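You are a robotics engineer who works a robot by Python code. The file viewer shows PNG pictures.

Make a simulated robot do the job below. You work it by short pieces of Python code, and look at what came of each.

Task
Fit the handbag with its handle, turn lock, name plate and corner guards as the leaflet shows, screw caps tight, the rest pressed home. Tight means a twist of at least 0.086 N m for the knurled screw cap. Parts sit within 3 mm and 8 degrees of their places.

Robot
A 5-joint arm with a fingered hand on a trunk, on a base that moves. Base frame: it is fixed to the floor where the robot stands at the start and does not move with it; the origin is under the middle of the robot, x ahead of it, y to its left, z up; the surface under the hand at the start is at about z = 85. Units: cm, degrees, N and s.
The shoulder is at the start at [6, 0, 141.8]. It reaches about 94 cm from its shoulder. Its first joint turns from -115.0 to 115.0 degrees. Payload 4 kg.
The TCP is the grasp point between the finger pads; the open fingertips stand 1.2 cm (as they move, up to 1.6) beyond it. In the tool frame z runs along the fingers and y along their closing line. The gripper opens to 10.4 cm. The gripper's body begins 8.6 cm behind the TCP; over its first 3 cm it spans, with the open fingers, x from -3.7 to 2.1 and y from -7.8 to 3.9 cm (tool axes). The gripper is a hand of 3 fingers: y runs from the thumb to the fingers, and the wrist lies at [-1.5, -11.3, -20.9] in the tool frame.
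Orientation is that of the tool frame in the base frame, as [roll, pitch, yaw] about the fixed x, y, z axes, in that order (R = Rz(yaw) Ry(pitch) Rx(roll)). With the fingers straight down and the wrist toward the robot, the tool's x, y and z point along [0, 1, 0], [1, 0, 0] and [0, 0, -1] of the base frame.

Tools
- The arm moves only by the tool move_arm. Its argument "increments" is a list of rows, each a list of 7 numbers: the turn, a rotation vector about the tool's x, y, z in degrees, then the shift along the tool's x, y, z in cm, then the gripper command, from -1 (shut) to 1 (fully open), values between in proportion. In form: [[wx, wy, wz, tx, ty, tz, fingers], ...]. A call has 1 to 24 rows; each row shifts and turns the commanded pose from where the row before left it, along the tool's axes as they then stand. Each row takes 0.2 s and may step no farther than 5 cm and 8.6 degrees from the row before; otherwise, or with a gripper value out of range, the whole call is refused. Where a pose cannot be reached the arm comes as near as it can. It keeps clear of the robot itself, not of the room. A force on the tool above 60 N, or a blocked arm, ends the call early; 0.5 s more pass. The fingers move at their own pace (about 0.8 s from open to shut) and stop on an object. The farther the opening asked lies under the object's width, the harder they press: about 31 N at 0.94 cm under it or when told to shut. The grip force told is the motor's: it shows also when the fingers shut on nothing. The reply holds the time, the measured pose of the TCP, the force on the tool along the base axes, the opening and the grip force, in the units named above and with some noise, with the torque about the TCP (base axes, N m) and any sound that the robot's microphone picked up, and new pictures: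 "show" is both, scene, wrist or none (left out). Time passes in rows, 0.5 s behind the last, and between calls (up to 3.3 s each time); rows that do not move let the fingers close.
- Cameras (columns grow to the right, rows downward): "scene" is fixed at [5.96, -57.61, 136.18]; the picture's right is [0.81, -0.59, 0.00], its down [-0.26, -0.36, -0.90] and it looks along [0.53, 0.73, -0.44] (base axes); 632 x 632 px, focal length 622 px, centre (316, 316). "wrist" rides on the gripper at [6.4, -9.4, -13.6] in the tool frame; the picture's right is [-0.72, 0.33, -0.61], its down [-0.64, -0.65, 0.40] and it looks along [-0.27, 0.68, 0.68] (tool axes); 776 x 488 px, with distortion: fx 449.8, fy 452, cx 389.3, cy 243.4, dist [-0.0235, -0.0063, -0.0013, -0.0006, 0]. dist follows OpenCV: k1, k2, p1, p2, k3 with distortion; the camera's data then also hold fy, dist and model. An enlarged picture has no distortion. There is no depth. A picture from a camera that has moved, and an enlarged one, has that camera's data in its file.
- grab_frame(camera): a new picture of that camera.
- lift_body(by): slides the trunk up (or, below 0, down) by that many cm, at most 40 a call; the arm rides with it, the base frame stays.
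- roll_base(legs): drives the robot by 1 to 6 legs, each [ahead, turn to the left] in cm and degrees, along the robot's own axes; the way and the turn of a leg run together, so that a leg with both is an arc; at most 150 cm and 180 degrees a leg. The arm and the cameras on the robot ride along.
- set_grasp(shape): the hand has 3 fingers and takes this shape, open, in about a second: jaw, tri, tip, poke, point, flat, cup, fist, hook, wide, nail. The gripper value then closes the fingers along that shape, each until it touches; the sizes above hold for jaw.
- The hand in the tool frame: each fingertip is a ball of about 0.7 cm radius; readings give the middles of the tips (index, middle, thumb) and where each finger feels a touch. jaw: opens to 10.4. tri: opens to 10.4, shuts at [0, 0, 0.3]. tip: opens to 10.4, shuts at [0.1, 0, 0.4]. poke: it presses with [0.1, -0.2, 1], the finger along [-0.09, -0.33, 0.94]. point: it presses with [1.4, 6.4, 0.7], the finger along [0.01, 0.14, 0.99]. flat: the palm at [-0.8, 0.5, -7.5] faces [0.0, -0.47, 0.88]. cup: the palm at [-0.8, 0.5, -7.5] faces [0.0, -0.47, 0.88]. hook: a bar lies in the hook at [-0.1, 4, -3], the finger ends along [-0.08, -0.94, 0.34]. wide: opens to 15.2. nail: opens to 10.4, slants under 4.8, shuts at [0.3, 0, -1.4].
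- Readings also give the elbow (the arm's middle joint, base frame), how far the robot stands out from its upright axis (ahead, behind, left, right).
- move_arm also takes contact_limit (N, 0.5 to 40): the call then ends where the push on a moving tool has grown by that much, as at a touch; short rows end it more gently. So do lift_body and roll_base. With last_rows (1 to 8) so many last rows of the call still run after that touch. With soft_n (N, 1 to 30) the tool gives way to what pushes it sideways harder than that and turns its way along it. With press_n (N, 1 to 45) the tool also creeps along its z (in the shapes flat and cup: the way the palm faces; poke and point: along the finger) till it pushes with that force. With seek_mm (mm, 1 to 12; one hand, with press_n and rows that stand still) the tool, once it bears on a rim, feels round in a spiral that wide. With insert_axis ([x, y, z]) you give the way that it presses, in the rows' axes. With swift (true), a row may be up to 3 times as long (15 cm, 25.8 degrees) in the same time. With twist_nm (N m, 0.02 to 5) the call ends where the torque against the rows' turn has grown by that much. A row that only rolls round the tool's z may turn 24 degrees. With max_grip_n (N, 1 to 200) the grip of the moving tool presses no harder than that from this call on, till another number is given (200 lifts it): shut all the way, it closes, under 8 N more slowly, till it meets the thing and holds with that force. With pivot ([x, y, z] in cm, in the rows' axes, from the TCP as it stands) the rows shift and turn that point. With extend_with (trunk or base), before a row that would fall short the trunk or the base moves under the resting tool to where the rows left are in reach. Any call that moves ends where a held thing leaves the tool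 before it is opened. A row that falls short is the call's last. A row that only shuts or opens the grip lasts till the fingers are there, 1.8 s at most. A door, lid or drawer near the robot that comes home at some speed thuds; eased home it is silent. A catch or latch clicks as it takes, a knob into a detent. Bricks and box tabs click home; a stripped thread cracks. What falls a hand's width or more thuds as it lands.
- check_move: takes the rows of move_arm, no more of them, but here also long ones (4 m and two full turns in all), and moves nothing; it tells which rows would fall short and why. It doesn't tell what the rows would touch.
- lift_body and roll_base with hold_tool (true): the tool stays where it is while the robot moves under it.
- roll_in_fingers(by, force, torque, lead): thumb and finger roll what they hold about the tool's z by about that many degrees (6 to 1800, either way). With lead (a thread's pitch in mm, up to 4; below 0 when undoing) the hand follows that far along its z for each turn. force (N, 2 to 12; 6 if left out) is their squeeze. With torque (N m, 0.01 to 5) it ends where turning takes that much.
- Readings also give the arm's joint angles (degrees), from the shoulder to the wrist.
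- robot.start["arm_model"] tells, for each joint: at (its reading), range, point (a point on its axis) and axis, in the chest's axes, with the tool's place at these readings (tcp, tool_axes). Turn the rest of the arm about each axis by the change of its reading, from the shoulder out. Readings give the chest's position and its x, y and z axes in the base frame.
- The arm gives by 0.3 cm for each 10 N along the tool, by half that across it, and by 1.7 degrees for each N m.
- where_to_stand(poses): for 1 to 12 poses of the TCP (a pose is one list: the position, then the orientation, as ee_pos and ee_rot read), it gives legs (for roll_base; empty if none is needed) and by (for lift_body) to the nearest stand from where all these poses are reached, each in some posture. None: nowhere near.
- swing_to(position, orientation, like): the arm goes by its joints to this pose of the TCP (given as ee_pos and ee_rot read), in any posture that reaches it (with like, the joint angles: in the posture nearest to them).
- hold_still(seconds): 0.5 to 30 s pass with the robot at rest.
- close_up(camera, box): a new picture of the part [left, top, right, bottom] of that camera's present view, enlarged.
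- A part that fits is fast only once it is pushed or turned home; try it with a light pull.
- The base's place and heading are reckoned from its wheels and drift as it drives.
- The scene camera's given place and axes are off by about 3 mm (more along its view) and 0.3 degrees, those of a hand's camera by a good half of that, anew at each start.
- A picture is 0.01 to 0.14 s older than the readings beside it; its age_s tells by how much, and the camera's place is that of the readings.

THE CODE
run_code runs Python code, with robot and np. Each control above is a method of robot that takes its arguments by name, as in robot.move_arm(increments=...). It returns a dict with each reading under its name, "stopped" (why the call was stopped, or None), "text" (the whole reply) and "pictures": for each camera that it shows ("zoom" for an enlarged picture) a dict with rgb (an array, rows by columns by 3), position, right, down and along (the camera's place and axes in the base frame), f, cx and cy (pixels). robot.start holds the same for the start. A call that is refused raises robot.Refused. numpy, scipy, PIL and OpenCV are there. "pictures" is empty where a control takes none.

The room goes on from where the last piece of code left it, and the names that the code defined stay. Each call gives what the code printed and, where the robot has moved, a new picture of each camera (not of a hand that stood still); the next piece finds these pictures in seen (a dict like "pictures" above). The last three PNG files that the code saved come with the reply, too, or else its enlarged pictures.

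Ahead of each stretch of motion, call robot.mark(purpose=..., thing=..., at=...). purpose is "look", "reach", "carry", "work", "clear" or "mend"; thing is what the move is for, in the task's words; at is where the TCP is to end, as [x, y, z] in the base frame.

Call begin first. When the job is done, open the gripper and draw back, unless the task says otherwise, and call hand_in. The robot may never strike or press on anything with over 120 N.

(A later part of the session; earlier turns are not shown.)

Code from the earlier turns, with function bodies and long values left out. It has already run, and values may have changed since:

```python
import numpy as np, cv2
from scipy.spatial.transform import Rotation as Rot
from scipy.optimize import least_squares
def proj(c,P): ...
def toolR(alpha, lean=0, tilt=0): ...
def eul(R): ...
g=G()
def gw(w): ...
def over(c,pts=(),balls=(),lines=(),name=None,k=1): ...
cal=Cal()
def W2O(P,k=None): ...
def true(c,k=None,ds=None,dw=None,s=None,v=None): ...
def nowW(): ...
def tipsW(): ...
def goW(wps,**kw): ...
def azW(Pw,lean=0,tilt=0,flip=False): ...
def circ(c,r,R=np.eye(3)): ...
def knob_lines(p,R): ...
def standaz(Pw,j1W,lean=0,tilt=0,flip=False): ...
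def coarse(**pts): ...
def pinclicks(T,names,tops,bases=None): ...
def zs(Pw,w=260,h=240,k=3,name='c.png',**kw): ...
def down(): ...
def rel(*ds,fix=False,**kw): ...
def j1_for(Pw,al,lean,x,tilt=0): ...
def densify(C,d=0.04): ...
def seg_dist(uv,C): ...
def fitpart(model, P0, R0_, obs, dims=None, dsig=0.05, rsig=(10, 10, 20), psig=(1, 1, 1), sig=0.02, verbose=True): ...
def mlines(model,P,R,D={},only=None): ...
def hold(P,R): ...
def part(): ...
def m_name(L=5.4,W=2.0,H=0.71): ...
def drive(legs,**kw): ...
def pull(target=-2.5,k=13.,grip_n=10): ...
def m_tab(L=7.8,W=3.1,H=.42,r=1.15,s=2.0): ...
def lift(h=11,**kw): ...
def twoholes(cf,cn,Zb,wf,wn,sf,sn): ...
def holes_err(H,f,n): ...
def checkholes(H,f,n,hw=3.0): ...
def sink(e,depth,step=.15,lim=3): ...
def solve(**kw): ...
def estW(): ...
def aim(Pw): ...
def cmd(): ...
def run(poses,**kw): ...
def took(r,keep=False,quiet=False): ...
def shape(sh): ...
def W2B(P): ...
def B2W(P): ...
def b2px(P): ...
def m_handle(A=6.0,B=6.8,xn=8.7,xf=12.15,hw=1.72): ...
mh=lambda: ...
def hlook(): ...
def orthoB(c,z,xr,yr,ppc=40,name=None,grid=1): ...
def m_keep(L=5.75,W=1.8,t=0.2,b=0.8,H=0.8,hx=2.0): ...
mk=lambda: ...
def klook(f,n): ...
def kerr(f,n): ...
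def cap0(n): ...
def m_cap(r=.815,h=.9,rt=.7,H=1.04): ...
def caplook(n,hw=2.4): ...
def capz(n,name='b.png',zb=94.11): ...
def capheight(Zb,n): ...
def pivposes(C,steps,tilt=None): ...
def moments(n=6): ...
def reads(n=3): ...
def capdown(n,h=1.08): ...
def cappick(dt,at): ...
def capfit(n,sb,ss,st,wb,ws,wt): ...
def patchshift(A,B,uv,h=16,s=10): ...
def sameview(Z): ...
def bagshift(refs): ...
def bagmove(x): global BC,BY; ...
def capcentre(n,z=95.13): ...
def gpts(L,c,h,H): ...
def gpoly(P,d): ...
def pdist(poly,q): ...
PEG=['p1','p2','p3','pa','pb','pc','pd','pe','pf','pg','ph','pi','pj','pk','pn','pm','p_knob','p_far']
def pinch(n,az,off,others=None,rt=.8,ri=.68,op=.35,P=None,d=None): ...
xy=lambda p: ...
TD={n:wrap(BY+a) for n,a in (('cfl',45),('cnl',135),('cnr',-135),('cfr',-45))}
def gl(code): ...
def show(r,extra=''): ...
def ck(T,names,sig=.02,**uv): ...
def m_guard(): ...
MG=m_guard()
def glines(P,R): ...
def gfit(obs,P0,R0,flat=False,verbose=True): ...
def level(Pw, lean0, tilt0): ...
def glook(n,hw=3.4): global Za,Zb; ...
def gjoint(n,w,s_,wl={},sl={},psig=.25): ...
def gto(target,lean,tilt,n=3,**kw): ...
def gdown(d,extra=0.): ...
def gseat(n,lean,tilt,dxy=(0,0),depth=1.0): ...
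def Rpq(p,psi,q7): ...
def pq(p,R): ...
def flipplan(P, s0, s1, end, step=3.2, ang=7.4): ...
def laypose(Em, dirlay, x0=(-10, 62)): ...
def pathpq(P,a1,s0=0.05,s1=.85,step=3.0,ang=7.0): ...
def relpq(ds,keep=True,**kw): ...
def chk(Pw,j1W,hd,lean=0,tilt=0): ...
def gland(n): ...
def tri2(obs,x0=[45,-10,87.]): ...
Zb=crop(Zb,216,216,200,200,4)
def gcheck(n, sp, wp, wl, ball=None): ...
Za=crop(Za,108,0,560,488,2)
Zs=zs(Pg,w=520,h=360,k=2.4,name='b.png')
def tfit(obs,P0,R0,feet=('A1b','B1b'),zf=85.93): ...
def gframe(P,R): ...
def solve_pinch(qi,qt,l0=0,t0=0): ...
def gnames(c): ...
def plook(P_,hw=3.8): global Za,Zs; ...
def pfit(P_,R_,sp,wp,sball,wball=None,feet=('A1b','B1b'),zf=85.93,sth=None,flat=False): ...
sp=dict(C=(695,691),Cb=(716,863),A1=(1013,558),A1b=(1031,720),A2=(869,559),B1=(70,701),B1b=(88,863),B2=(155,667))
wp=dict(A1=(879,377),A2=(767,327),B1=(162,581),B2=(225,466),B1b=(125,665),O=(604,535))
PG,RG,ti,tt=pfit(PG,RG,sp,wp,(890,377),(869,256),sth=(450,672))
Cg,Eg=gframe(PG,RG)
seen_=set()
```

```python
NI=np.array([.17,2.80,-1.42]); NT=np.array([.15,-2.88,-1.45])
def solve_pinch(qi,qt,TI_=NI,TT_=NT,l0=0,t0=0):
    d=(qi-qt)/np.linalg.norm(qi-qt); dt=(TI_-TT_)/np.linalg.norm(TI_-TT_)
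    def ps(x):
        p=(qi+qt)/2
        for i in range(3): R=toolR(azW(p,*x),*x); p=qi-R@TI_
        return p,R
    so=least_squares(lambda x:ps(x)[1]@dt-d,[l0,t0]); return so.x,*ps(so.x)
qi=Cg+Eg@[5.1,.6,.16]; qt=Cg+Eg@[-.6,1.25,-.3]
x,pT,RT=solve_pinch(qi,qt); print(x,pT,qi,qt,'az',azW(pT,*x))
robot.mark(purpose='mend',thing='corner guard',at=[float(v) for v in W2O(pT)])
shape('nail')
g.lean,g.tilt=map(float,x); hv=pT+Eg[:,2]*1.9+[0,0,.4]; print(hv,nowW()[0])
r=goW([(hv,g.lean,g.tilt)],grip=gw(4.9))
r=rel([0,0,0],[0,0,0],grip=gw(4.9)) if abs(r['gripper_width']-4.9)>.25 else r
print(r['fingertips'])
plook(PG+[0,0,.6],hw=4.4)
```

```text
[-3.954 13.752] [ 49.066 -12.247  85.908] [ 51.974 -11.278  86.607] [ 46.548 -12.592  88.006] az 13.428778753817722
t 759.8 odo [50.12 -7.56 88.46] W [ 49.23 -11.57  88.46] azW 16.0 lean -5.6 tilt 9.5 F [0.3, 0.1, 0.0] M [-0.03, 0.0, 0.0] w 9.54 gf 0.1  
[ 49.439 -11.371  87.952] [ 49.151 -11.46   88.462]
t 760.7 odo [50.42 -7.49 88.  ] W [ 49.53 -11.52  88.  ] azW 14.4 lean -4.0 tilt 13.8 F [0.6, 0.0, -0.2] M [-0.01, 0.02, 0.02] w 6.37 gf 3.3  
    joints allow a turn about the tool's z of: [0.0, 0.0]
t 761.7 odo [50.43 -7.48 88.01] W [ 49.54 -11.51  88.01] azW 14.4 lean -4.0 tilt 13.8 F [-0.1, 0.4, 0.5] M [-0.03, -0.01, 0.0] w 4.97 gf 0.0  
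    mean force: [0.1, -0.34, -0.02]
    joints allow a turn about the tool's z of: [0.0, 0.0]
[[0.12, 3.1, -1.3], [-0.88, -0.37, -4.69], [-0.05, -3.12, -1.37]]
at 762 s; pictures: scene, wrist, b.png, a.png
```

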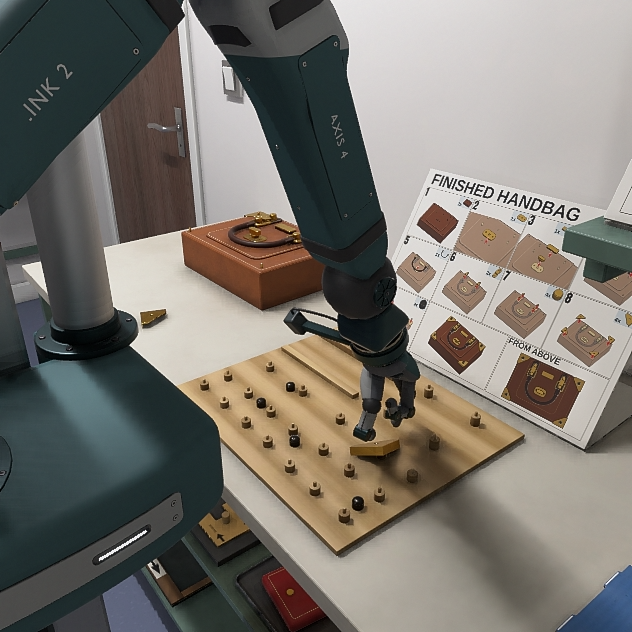

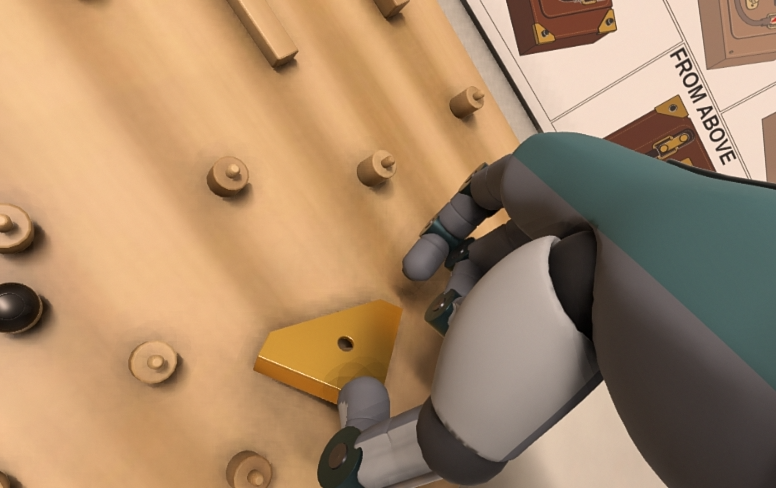

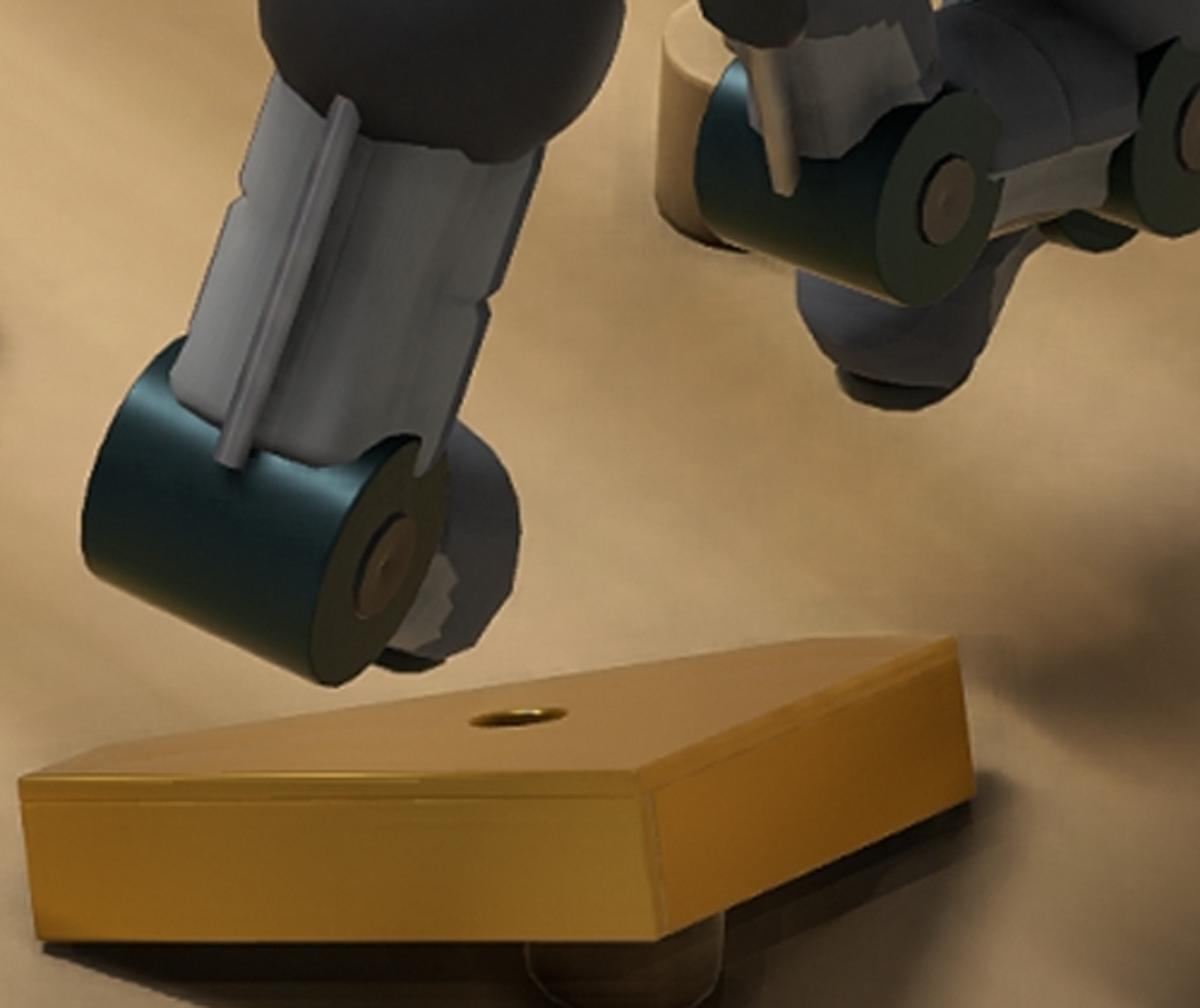

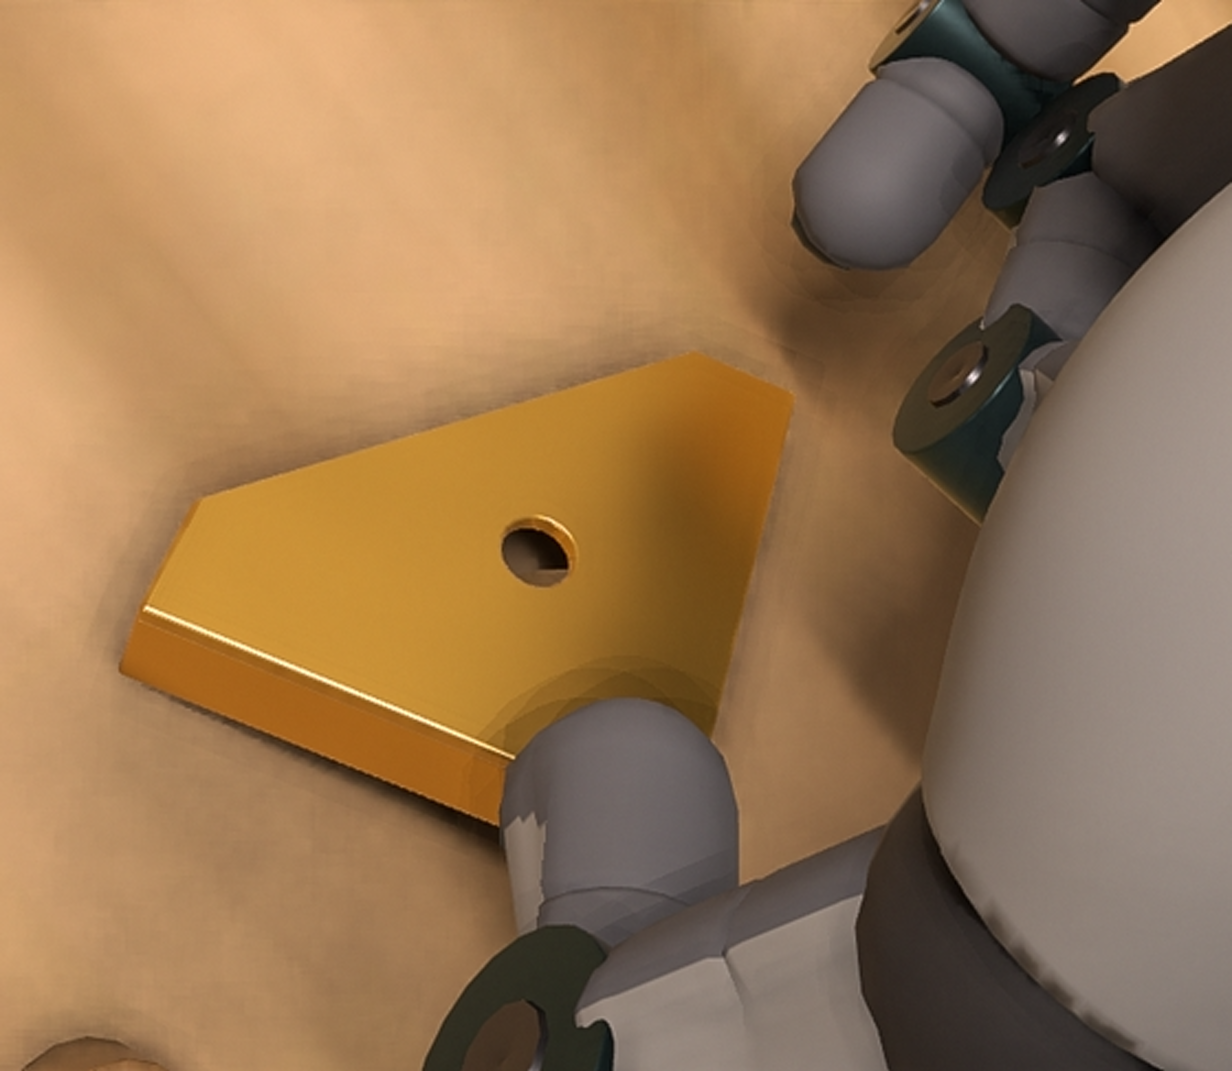

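```python
def pfit(P_,R_,sp,wp,sball=None,wball=None,feet=('A1b','B1b'),zf=85.93,sth=None,wth=None):
    cs=true(Zs); cw=true(Za); p0_,Rt=nowW(); ft=np.array(g.st['fingertips'])
    ti0=ft[0]; tt0=ft[2]; vis=np.array([0,.05,-.03])
    def un(x):
        c=dict(cw); c['position']=cw['position']+x[6:9]
        return P_+x[:3],Rot.from_rotvec(x[3:6],degrees=True).as_matrix()@R_,c,p0_+x[6:9]
    def res(c,Q,uv): return list((proj(c,Q)-uv)*np.dot(Q-c['position'],c['along'])/c['f'])
    def ff(x):
        P,R,c,p=un(x); out=[]
        for cam,pts in ((cs,sp),(c,wp)):
            for k,uv in pts.items(): out+=[v/.02 for v in res(cam,P+R@MG[k],uv)]
        out+=[((P+R@MG[k])[2]-zf)/.02 for k in feet]
        ti=p+Rt@(ti0+x[9:12]+vis); tt=p+Rt@(tt0+x[12:15]+vis*[0,-1,1])
        for cam,Q,uv,sg in ((cs,ti,sball,.035),(c,ti,wball,.025),(cs,tt,sth,.06),(c,tt,wth,.03)):
            if uv is not None: out+=[v/sg for v in res(cam,Q,uv)]
        return np.r_[out,x[6:9]/.3,x[9:15]/.06]
    so=least_squares(ff,np.zeros(15),loss='soft_l1',f_scale=2.); P,R,c,p=un(so.x); Cc,Ee=gframe(P,R)
    ti=p+Rt@(ti0+so.x[9:12]); tt=p+Rt@(tt0+so.x[12:15]); g.poff=so.x[6:9]
    print('guard',P.round(3),np.round(eul(R),1),'rms %.2f'%np.sqrt(np.mean(so.fun**2)),'hand off',so.x[6:9].round(2),'tips',(ti0+so.x[9:12]).round(2),(tt0+so.x[12:15]).round(2),'TCP',p.round(2))
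    print(' index a,b,n',(Ee.T@(ti-Cc)).round(2),'z %.2f'%ti[2],' thumb',(Ee.T@(tt-Cc)).round(2),'z %.2f'%tt[2])
    return P,R,ti,tt
sp=dict(C=(641,768),Cb=(661,940),A1=(957,637),A1b=(976,797),A2=(812,638),B1=(19,777),B1b=(37,940),B2=(103,745),O=(519,717))
wp=dict(A1=(796,395),A2=(698,351),B1=(143,607),B2=(202,497),B1b=(117,670),O=(541,550))
_=pfit(PG,RG,sp,wp)
PG,RG,ti,tt=pfit(PG,RG,sp,wp,(897,292),(881,180),sth=(402,535),wth=(619,817))
```

```text
guard [ 48.545 -11.225  87.182] [  -0.1  -30.1 -113. ] rms 0.69 hand off [ 0.02 -0.03 -0.08] tips [ 0.12  3.1  -1.3 ] [-0.05 -3.12 -1.37] TCP [ 49.42 -11.5   87.9 ]
 index a,b,n [5.21 0.39 2.21] z 88.42  thumb [-0.97  0.84  1.65] z 89.97
guard [ 48.542 -11.224  87.181] [  -0.1  -30.1 -113. ] rms 1.00 hand off [ 0.02 -0.03 -0.09] tips [ 0.13  3.13 -1.36] [ 0.02 -3.15 -1.36] TCP [ 49.41 -11.5   87.88]
 index a,b,n [5.24 0.37 2.26] z 88.46  thumb [-0.99  0.92  1.65] z 89.95
at 762 s; pictures: none, as the robot has not moved
```

```python
Cg,Eg=gframe(PG,RG); cur=Eg.T@(ti-Cg); D=np.array([5.33,.5,.12])-cur; print(D)
lat=Eg@[D[0],D[1],0]; dn=Eg[:,2]
tot=-D[2]; st=[.35,.45,.4,.3]; rest=tot-sum(st); st+= [rest*.35,rest*.25,rest*.2,rest*.2]
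ds=[lat*.6-dn*st[0],lat*.4-dn*st[1]]+[-dn*s_ for s_ in st[2:]]
r=rel(*ds,grip=g.grip,contact_limit=2.5); print(r['fingertips'],r.get('touch'))
plook(PG,hw=4.2)
```

```text
[ 0.089  0.131 -2.143]
t 763.6 odo [50.1  -8.31 86.1 ] W [ 49.15 -12.31  86.1 ] azW 13.3 lean -4.0 tilt 13.7 F [1.1, -0.1, -0.9] M [0.04, -0.02, -0.02] w 4.98 gf 0.1  
    joints allow a turn about the tool's z of: [0.0, 0.0]
[[0.12, 3.1, -1.3], [-0.88, -0.37, -4.69], [-0.05, -3.12, -1.37]] None
at 764 s; pictures: scene, wrist, b.png, a.png
```

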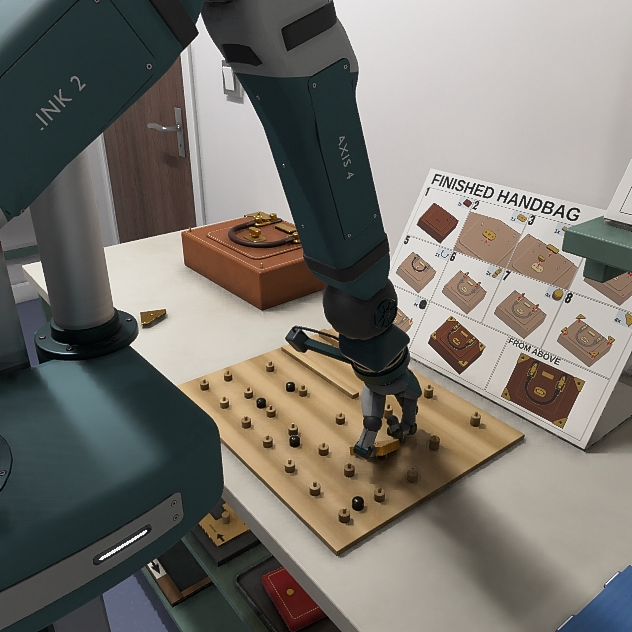

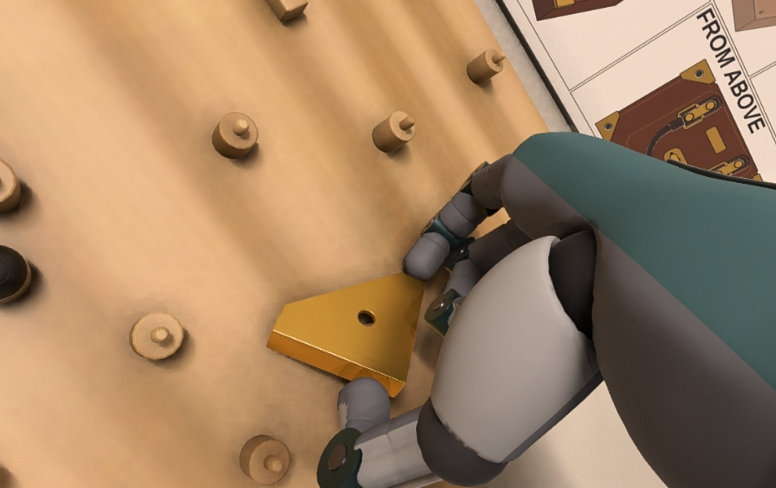

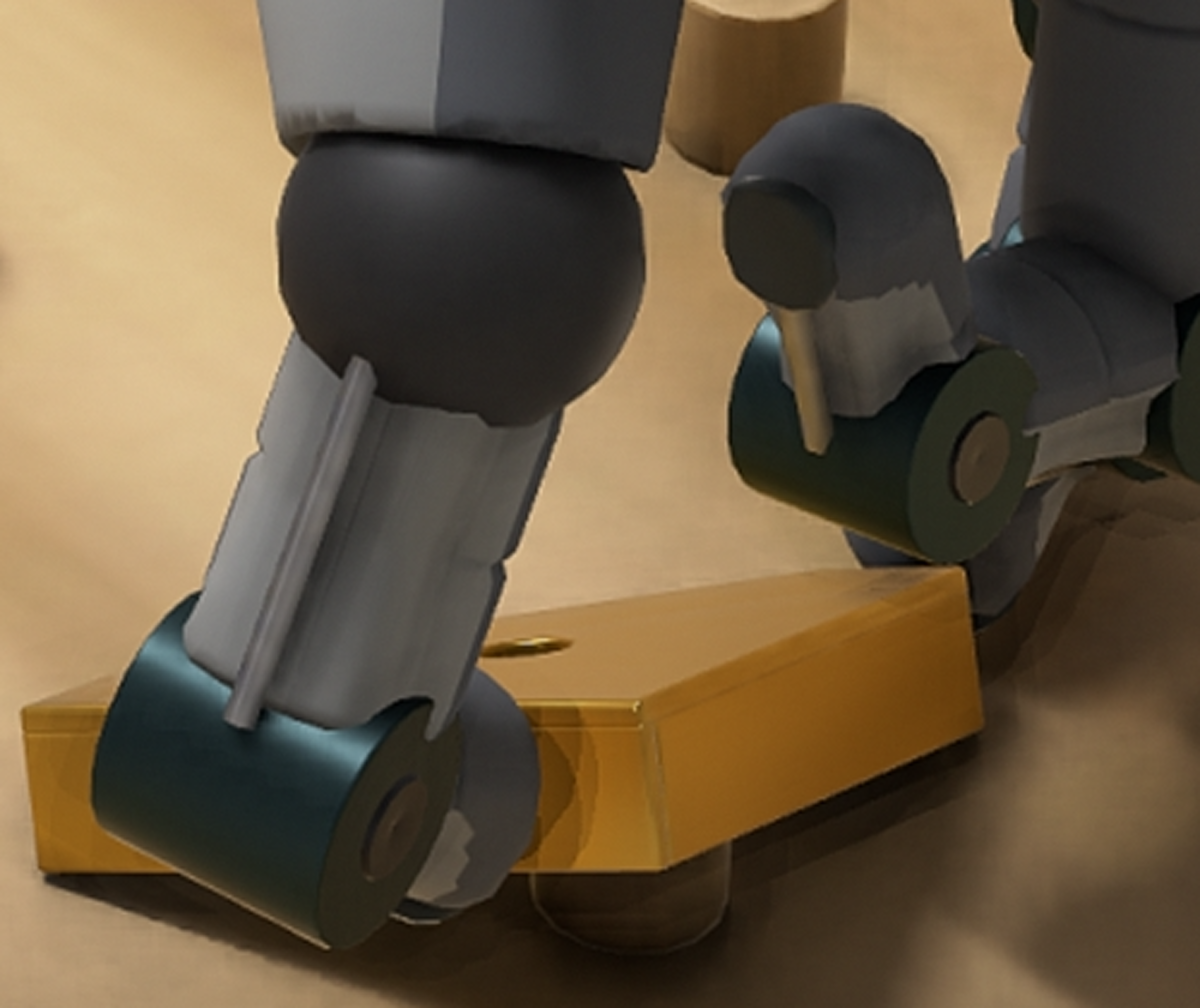

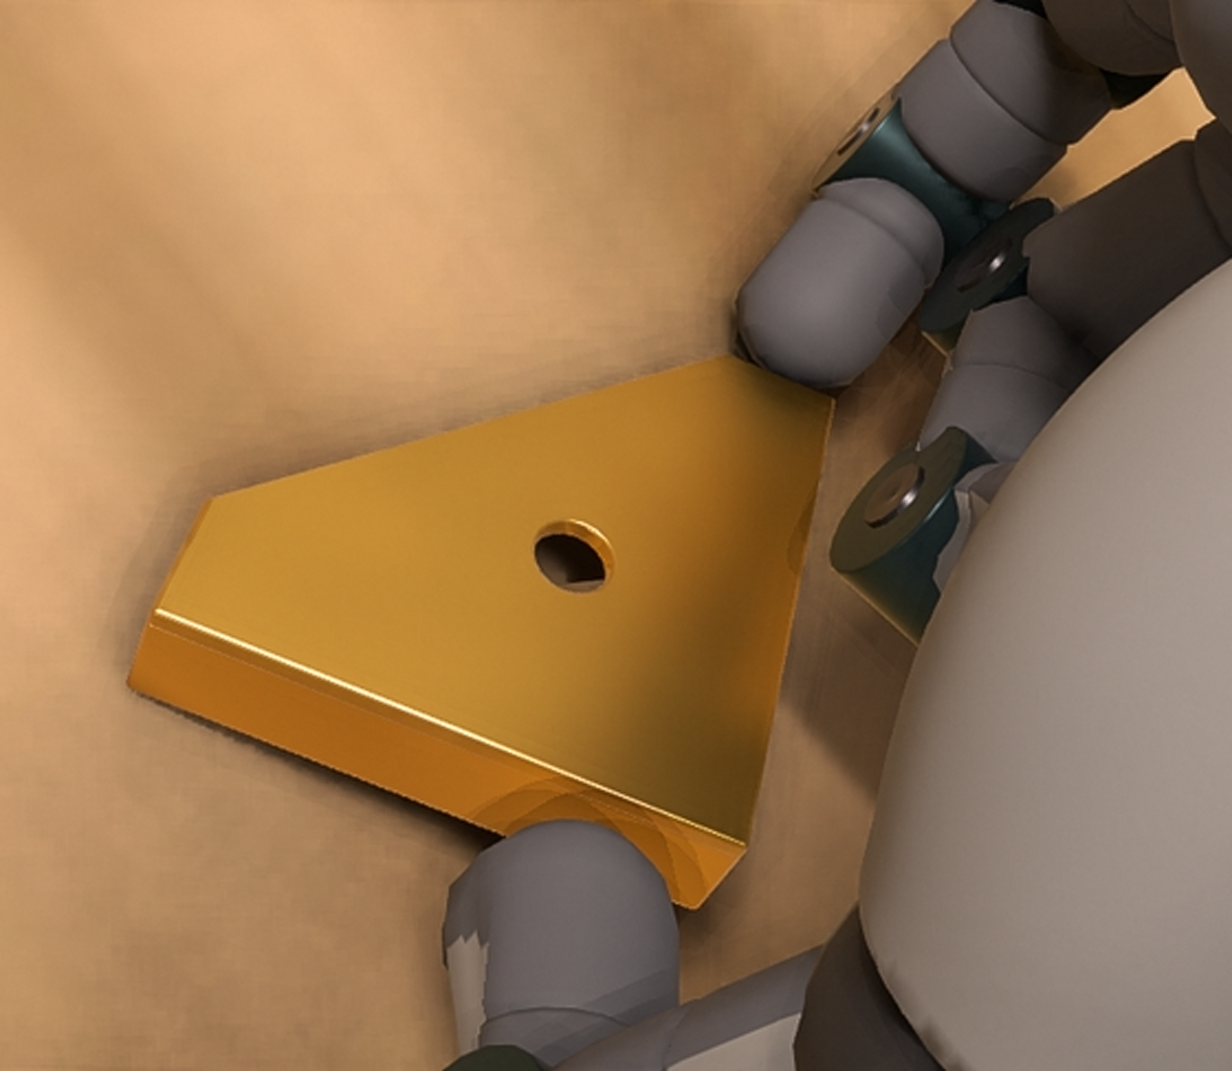

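```python
sp=dict(C=(644,699),Cb=(665,871),A1=(964,567),A1b=(984,728),A2=(819,569),B1=(21,708),B1b=(39,871),O=(523,646))
wp=dict(A1=(836,399),A2=(729,354),B1=(153,611),B2=(213,497),B1b=(125,687),O=(575,555),C=(747,846),Cb=(696,911))
_=pfit(PG,RG,sp,wp)
PG,RG,ti,tt=pfit(PG,RG,sp,wp,(943,526),(823,300),sth=(421,786),wth=(561,938))
```

```text
guard [ 48.525 -11.242  87.184] [  -0.   -30.2 -113.2] rms 0.65 hand off [-0.   -0.03 -0.08] tips [ 0.12  3.1  -1.3 ] [-0.05 -3.12 -1.37] TCP [ 49.02 -12.33  85.97]
 index a,b,n [5.33 0.5  0.08] z 86.49  thumb [-0.84  1.02 -0.46] z 88.04
guard [ 48.522 -11.242  87.183] [   0.   -30.2 -113.2] rms 0.97 hand off [-0.01 -0.02 -0.07] tips [ 0.12  3.17 -1.39] [ 0.01 -3.19 -1.38] TCP [ 49.01 -12.32  85.98]
 index a,b,n [5.38 0.46 0.18] z 86.57  thumb [-0.91  1.09 -0.42] z 88.07
at 764 s; pictures: none, as the robot has not moved
```

```python
r=rel([0,0,-.05],[0,0,0],[0,0,0],[0,0,0],grip=[g.grip,gw(3.6),gw(3.6),gw(3.6)],max_grip_n=12); print(r['fingertips'],r.get('touch'))
plook(PG,hw=4.2)
```

```text
t 765.1 odo [50.11 -8.3  86.07] W [ 49.16 -12.31  86.07] azW 13.3 lean -4.0 tilt 13.6 F [-0.8, 0.4, 2.8] M [-0.03, -0.05, -0.02] w 4.17 gf 11.9  
    mean force: [0.05, 0.48, 1.75]
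    touch: [[-0.05, 2.43, -0.89], -, [-0.22, -2.43, -0.87]]
    joints allow a turn about the tool's z of: [0.0, 0.0]
[[0.1, 2.66, -1.36], [-0.86, -0.25, -5.51], [0.01, -2.85, -1.45]] [[-0.05, 2.43, -0.89], None, [-0.22, -2.43, -0.87]]
at 765 s; pictures: scene, wrist, b.png, a.png
```

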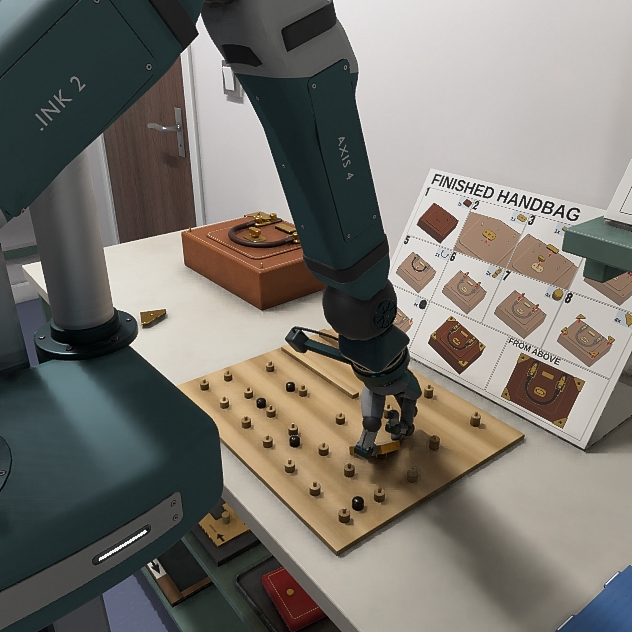

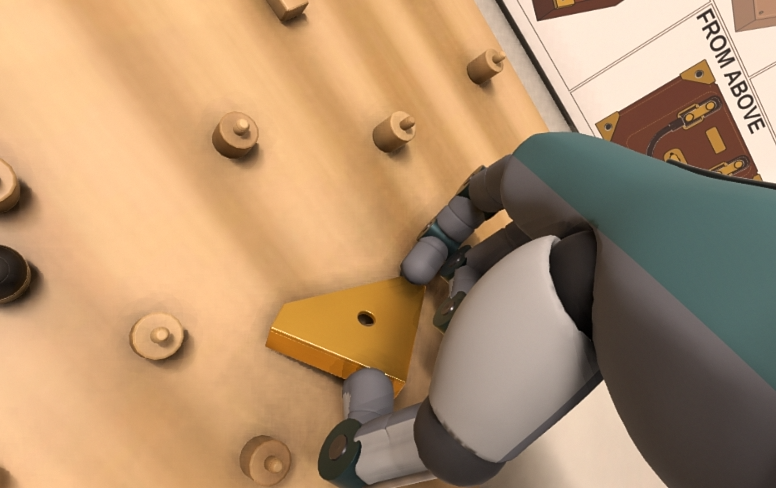

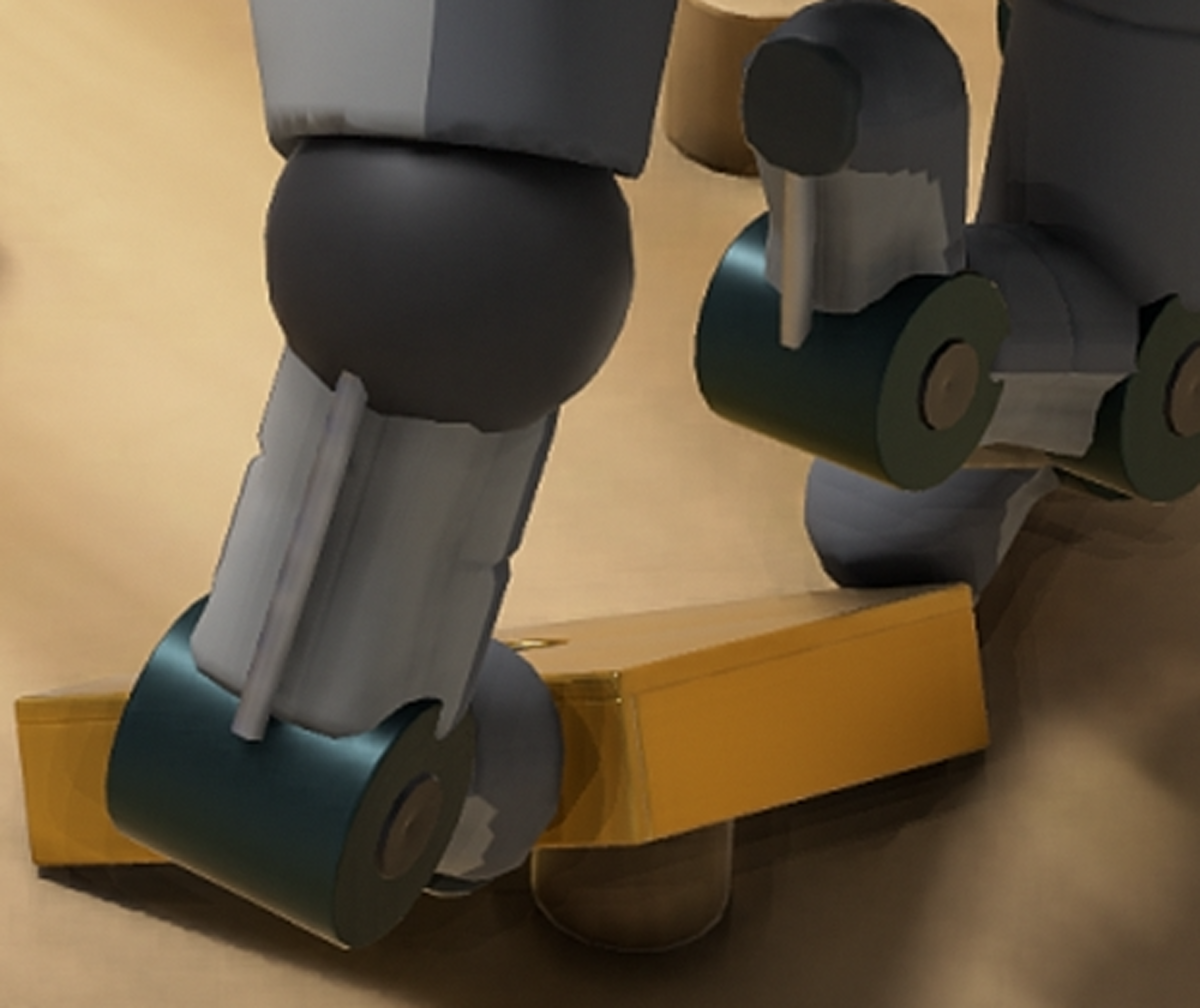

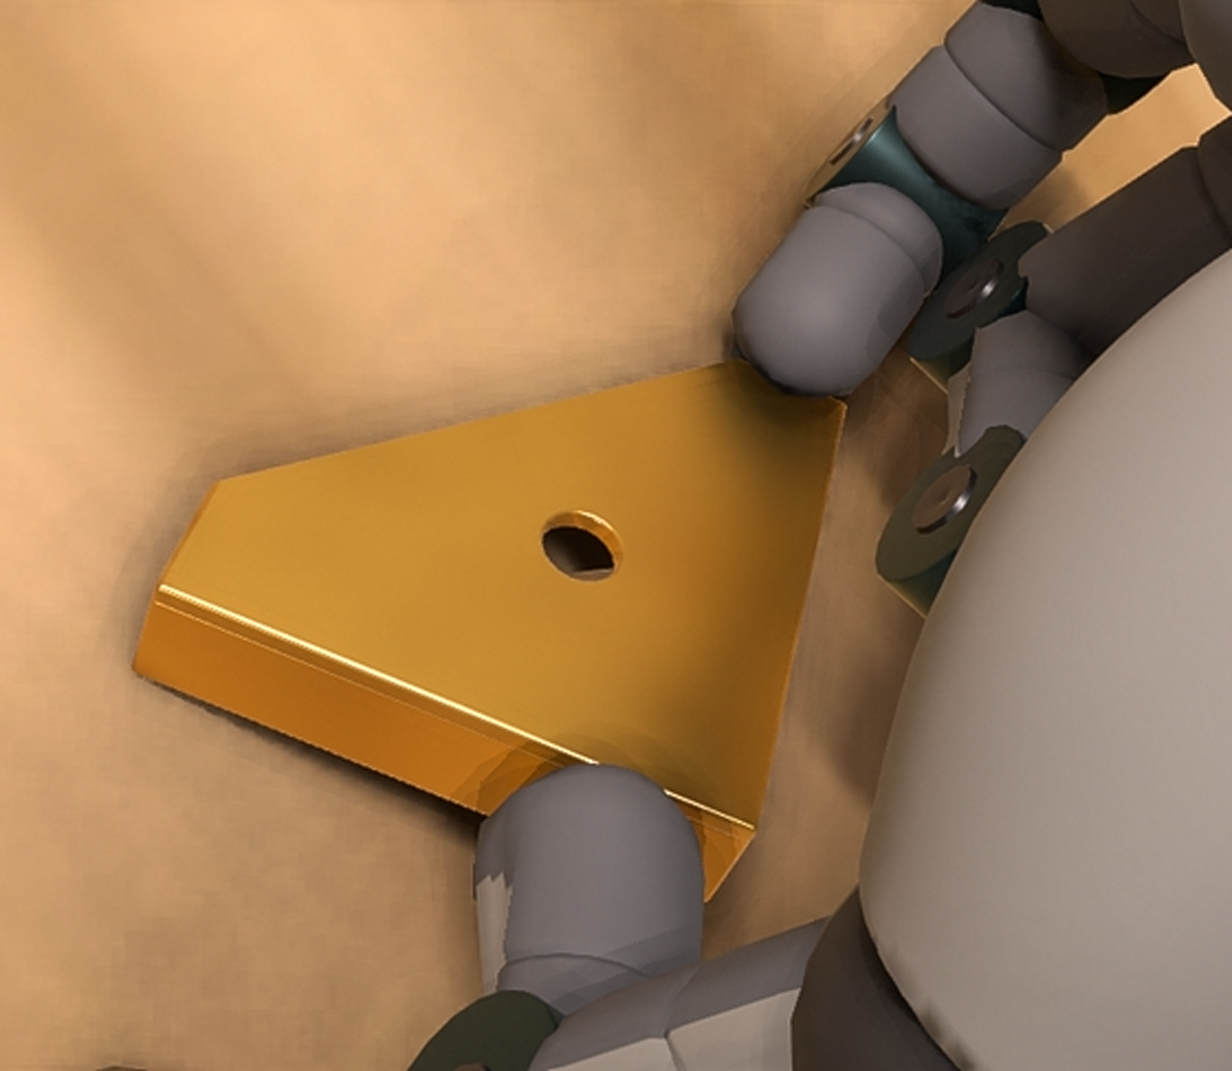

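```python
sp=dict(C=(621,672),Cb=(641,843),A1=(969,584),A1b=(989,745),B1=(15,699),B1b=(34,863))
wp=dict(A1=(847,405),A2=(740,359),B1=(157,586),B2=(219,481),B1b=(130,668),O=(583,545),C=(755,829),Cb=(709,903))
PG2,RG2,ti,tt=pfit(PG,RG,sp,wp,(906,520),(820,308),sth=(441,758),wth=(588,878))
hold(PG2-g.poff,RG2)
v_=np.array([np.cos(np.radians(98)),np.sin(np.radians(98)),0]); up=np.array([0,0,1.])
robot.mark(purpose='carry',thing='corner guard',at=[float(v) for v in W2O(cal.L['cnr_t']+[0.5,0,0])])
r=rel(up*.25,up*.4+v_*.15,up*.3+v_*.6,up*.15+v_*.9,up*.05+v_*.9,v_*.5,v_*.2,grip=g.grip,max_grip_n=12); print(r['fingertips'],r.get('touch'))
plook(part()[0]-[0,0,.8],hw=4.2)
```

```text
guard [ 48.488 -11.227  87.181] [   0.   -34.1 -115.6] rms 0.90 hand off [-0.09 -0.04 -0.15] tips [ 0.17  2.77 -1.51] [ 0.08 -2.88 -1.47] TCP [ 49.01 -12.32  85.95]
 index a,b,n [5.04 0.61 0.41] z 86.75  thumb [-0.52  1.01 -0.5 ] z 88.04
in hand [ 1.095 -0.541 -1.221] part rpy now [   0.01   -34.148 -115.58 ] tool az 13.3
t 766.8 odo [49.4  -5.2  87.07] W [48.71 -9.16 87.07] azW 17.3 lean -4.0 tilt 13.6 F [-0.1, 0.4, -0.6] M [0.03, -0.01, 0.01] w 4.09 gf 11.7  
    touch: [[0.01, 2.43, -0.8], -, [-0.17, -2.44, -0.84]]
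    joints allow a turn about the tool's z of: [0.0, 0.0]
[[0.1, 2.66, -1.36], [-0.97, -0.23, -5.79], [0.01, -2.85, -1.45]] [[0.01, 2.43, -0.8], None, [-0.17, -2.44, -0.84]]
at 767 s; pictures: scene, wrist, b.png, a.png
```

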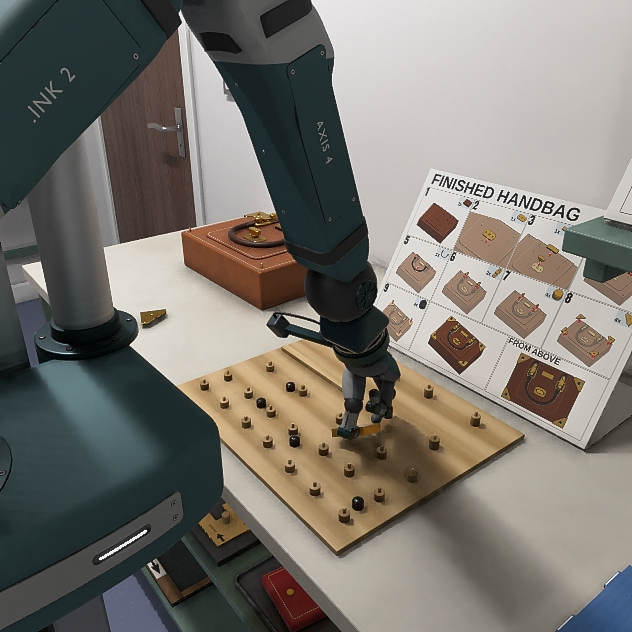

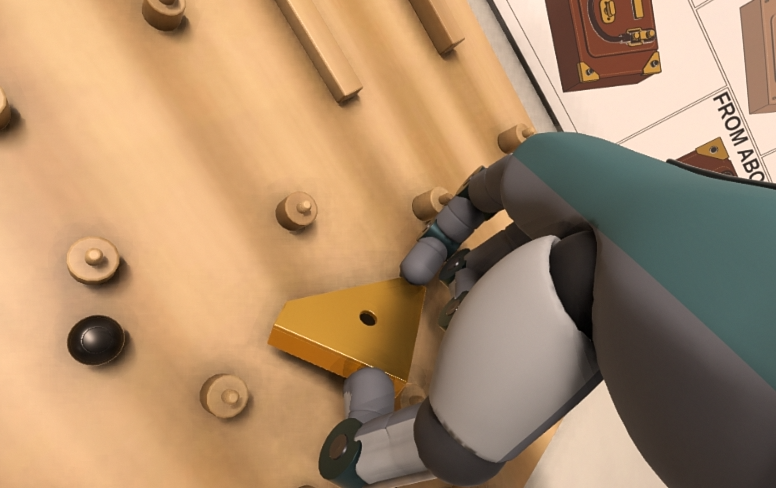

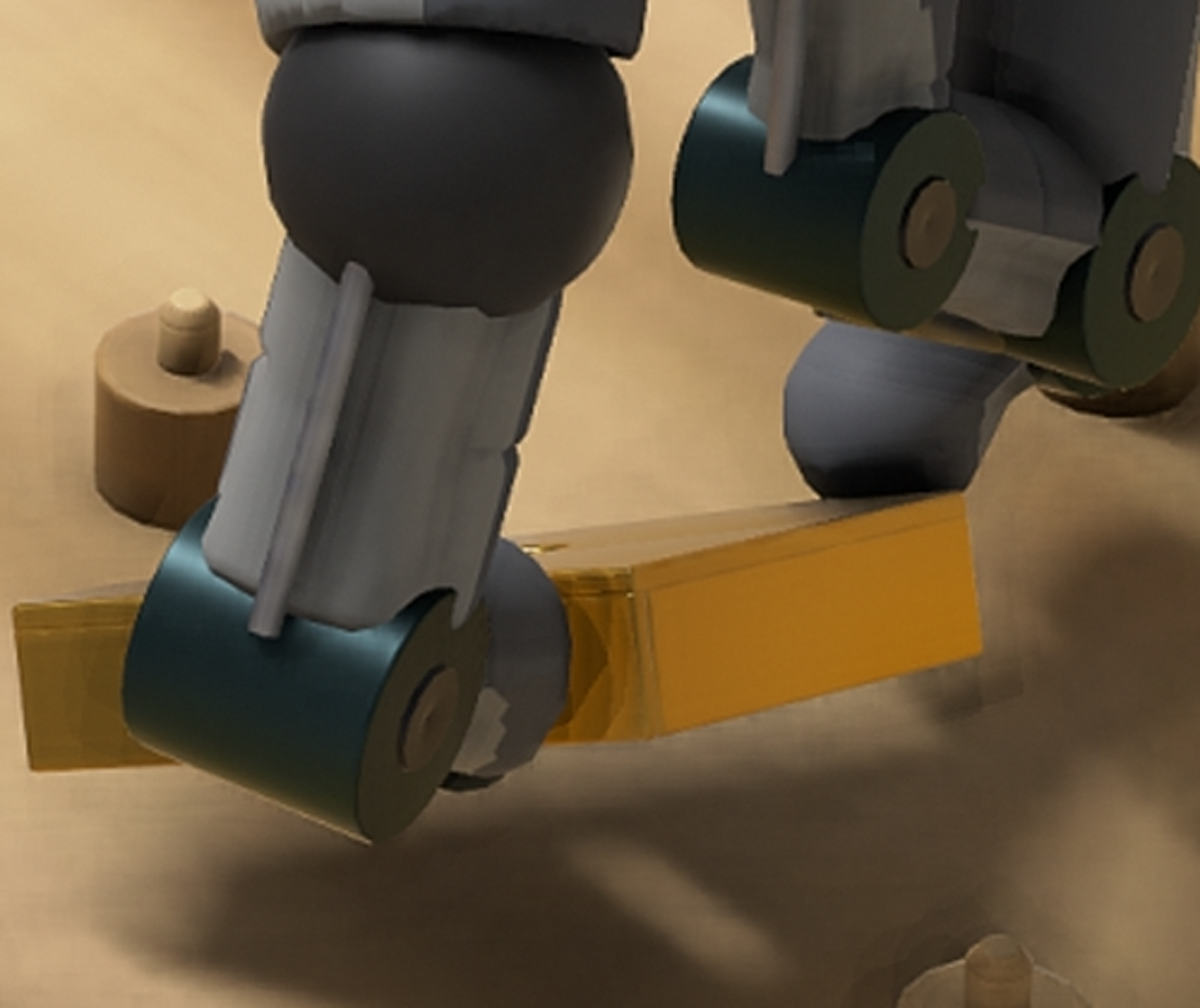

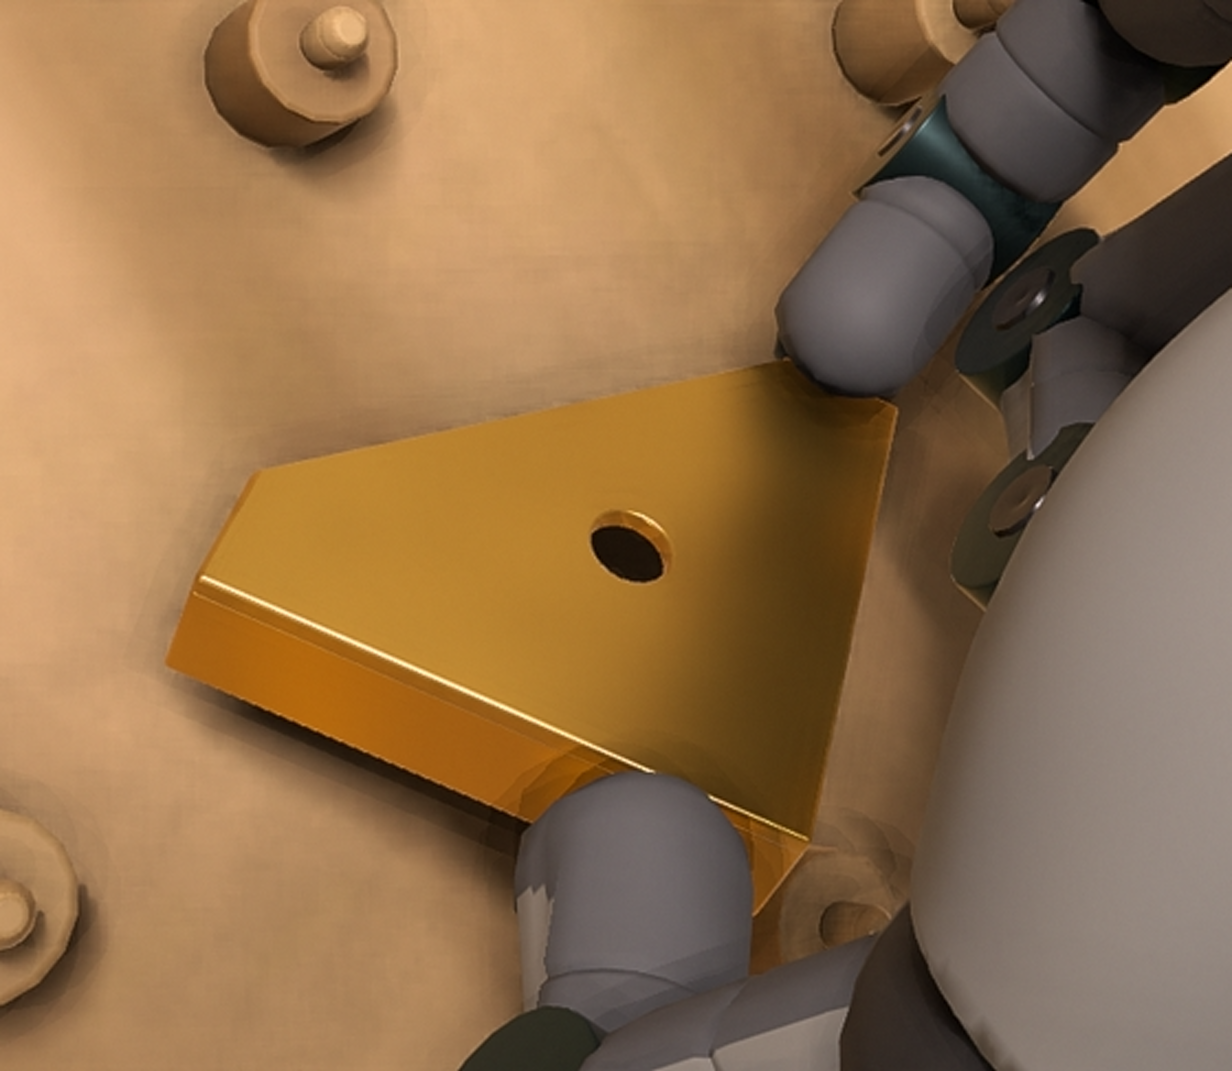

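```python
sp=dict(C=(633,567),Cb=(655,738),A1=(963,492),A1b=(983,654),B1=(11,605),B1b=(30,772))
wp=dict(A1=(898,407),A2=(790,358),B1=(199,576),B2=(257,472),B1b=(163,665),O=(631,544),C=(811,840))
P_,R_=part(); P_,R_,ti,tt=pfit(P_,R_,sp,wp,(883,417),(865,308),feet=(),sth=(449,657),wth=(634,890))
hold(P_-g.poff,R_)
def place_from(n,j1W,l0=15):
    Pw_=cal.L[n+'_t']+[0,0,1.3]
    def Rof(y):
        p=Pw_.copy()
        for i in range(3): R=toolR(standaz(p,np.r_[j1W,0],*y),*y); p=Pw_-R@g.Pt
        return R
    so=least_squares(lambda y:(Rof(y)@g.Rt)[:2,2],[l0,0]); return so.x,eul(Rof(so.x)@g.Rt)[2]
for j1y in (0,4,8,12,16): print(j1y,*place_from('cnr',[1.5,j1y]),TD['cnr'])
```

```text
guard [47.955 -8.218 88.355] [  -2.2  -33.5 -111.5] rms 0.76 hand off [-0.21 -0.06  0.08] tips [ 0.17  2.73 -1.5 ] [ 0.06 -2.85 -1.48] TCP [48.48 -9.25 87.12]
 index a,b,n [4.93 0.67 0.49] z 87.93  thumb [-0.55  1.03 -0.51] z 89.22
in hand [ 1.052 -0.48  -1.231] part rpy now [  -2.18   -33.497 -111.509] tool az 17.1
0 [20.251 -9.737] -123.82271057495555 -131.67027362609863
4 [20.251 -9.737] -126.90741068615 -131.67027362609863
8 [20.251 -9.737] -130.15940366848574 -131.67027362609863
12 [20.251 -9.737] -133.57091228800624 -131.67027362609863
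16 [20.251 -9.737] -137.1289350760351 -131.67027362609863
at 767 s; pictures: none, as the robot has not moved
```

```python
p=nowW()[0]
g.lean,g.tilt=20.3,-9.7
r=goW([(p+[.3,.5,2.2],1.,9.),(np.array([51.5,-3.5,91.]),20.3,-9.7)],grip=g.grip,max_grip_n=12,step=1.6,ang=4.); print(r['fingertips'],r.get('touch'))
glook('cnr')
L=glines(*part()); over(true(Za),lines=L,name='a.png'); over(true(Zb),lines=L,name='b.png')
```

```text
t 770.2 odo [51.8   0.74 91.2 ] W [51.59 -3.44 91.2 ] azW -8.5 lean 20.4 tilt -9.5 F [-0.4, 0.7, 0.0] M [0.03, 0.0, 0.05] w 3.98 gf 12.3  
    touch: [[0.15, 2.39, -0.79], -, [-0.13, -2.34, -0.8]]
    joints allow a turn about the tool's z of: [0.0, 0.0]
[[0.11, 2.58, -1.44], [-0.97, -0.23, -5.79], [0.01, -2.85, -1.45]] [[0.15, 2.39, -0.79], None, [-0.13, -2.34, -0.8]]
at 770 s; pictures: scene, wrist, a.png, b.png
```

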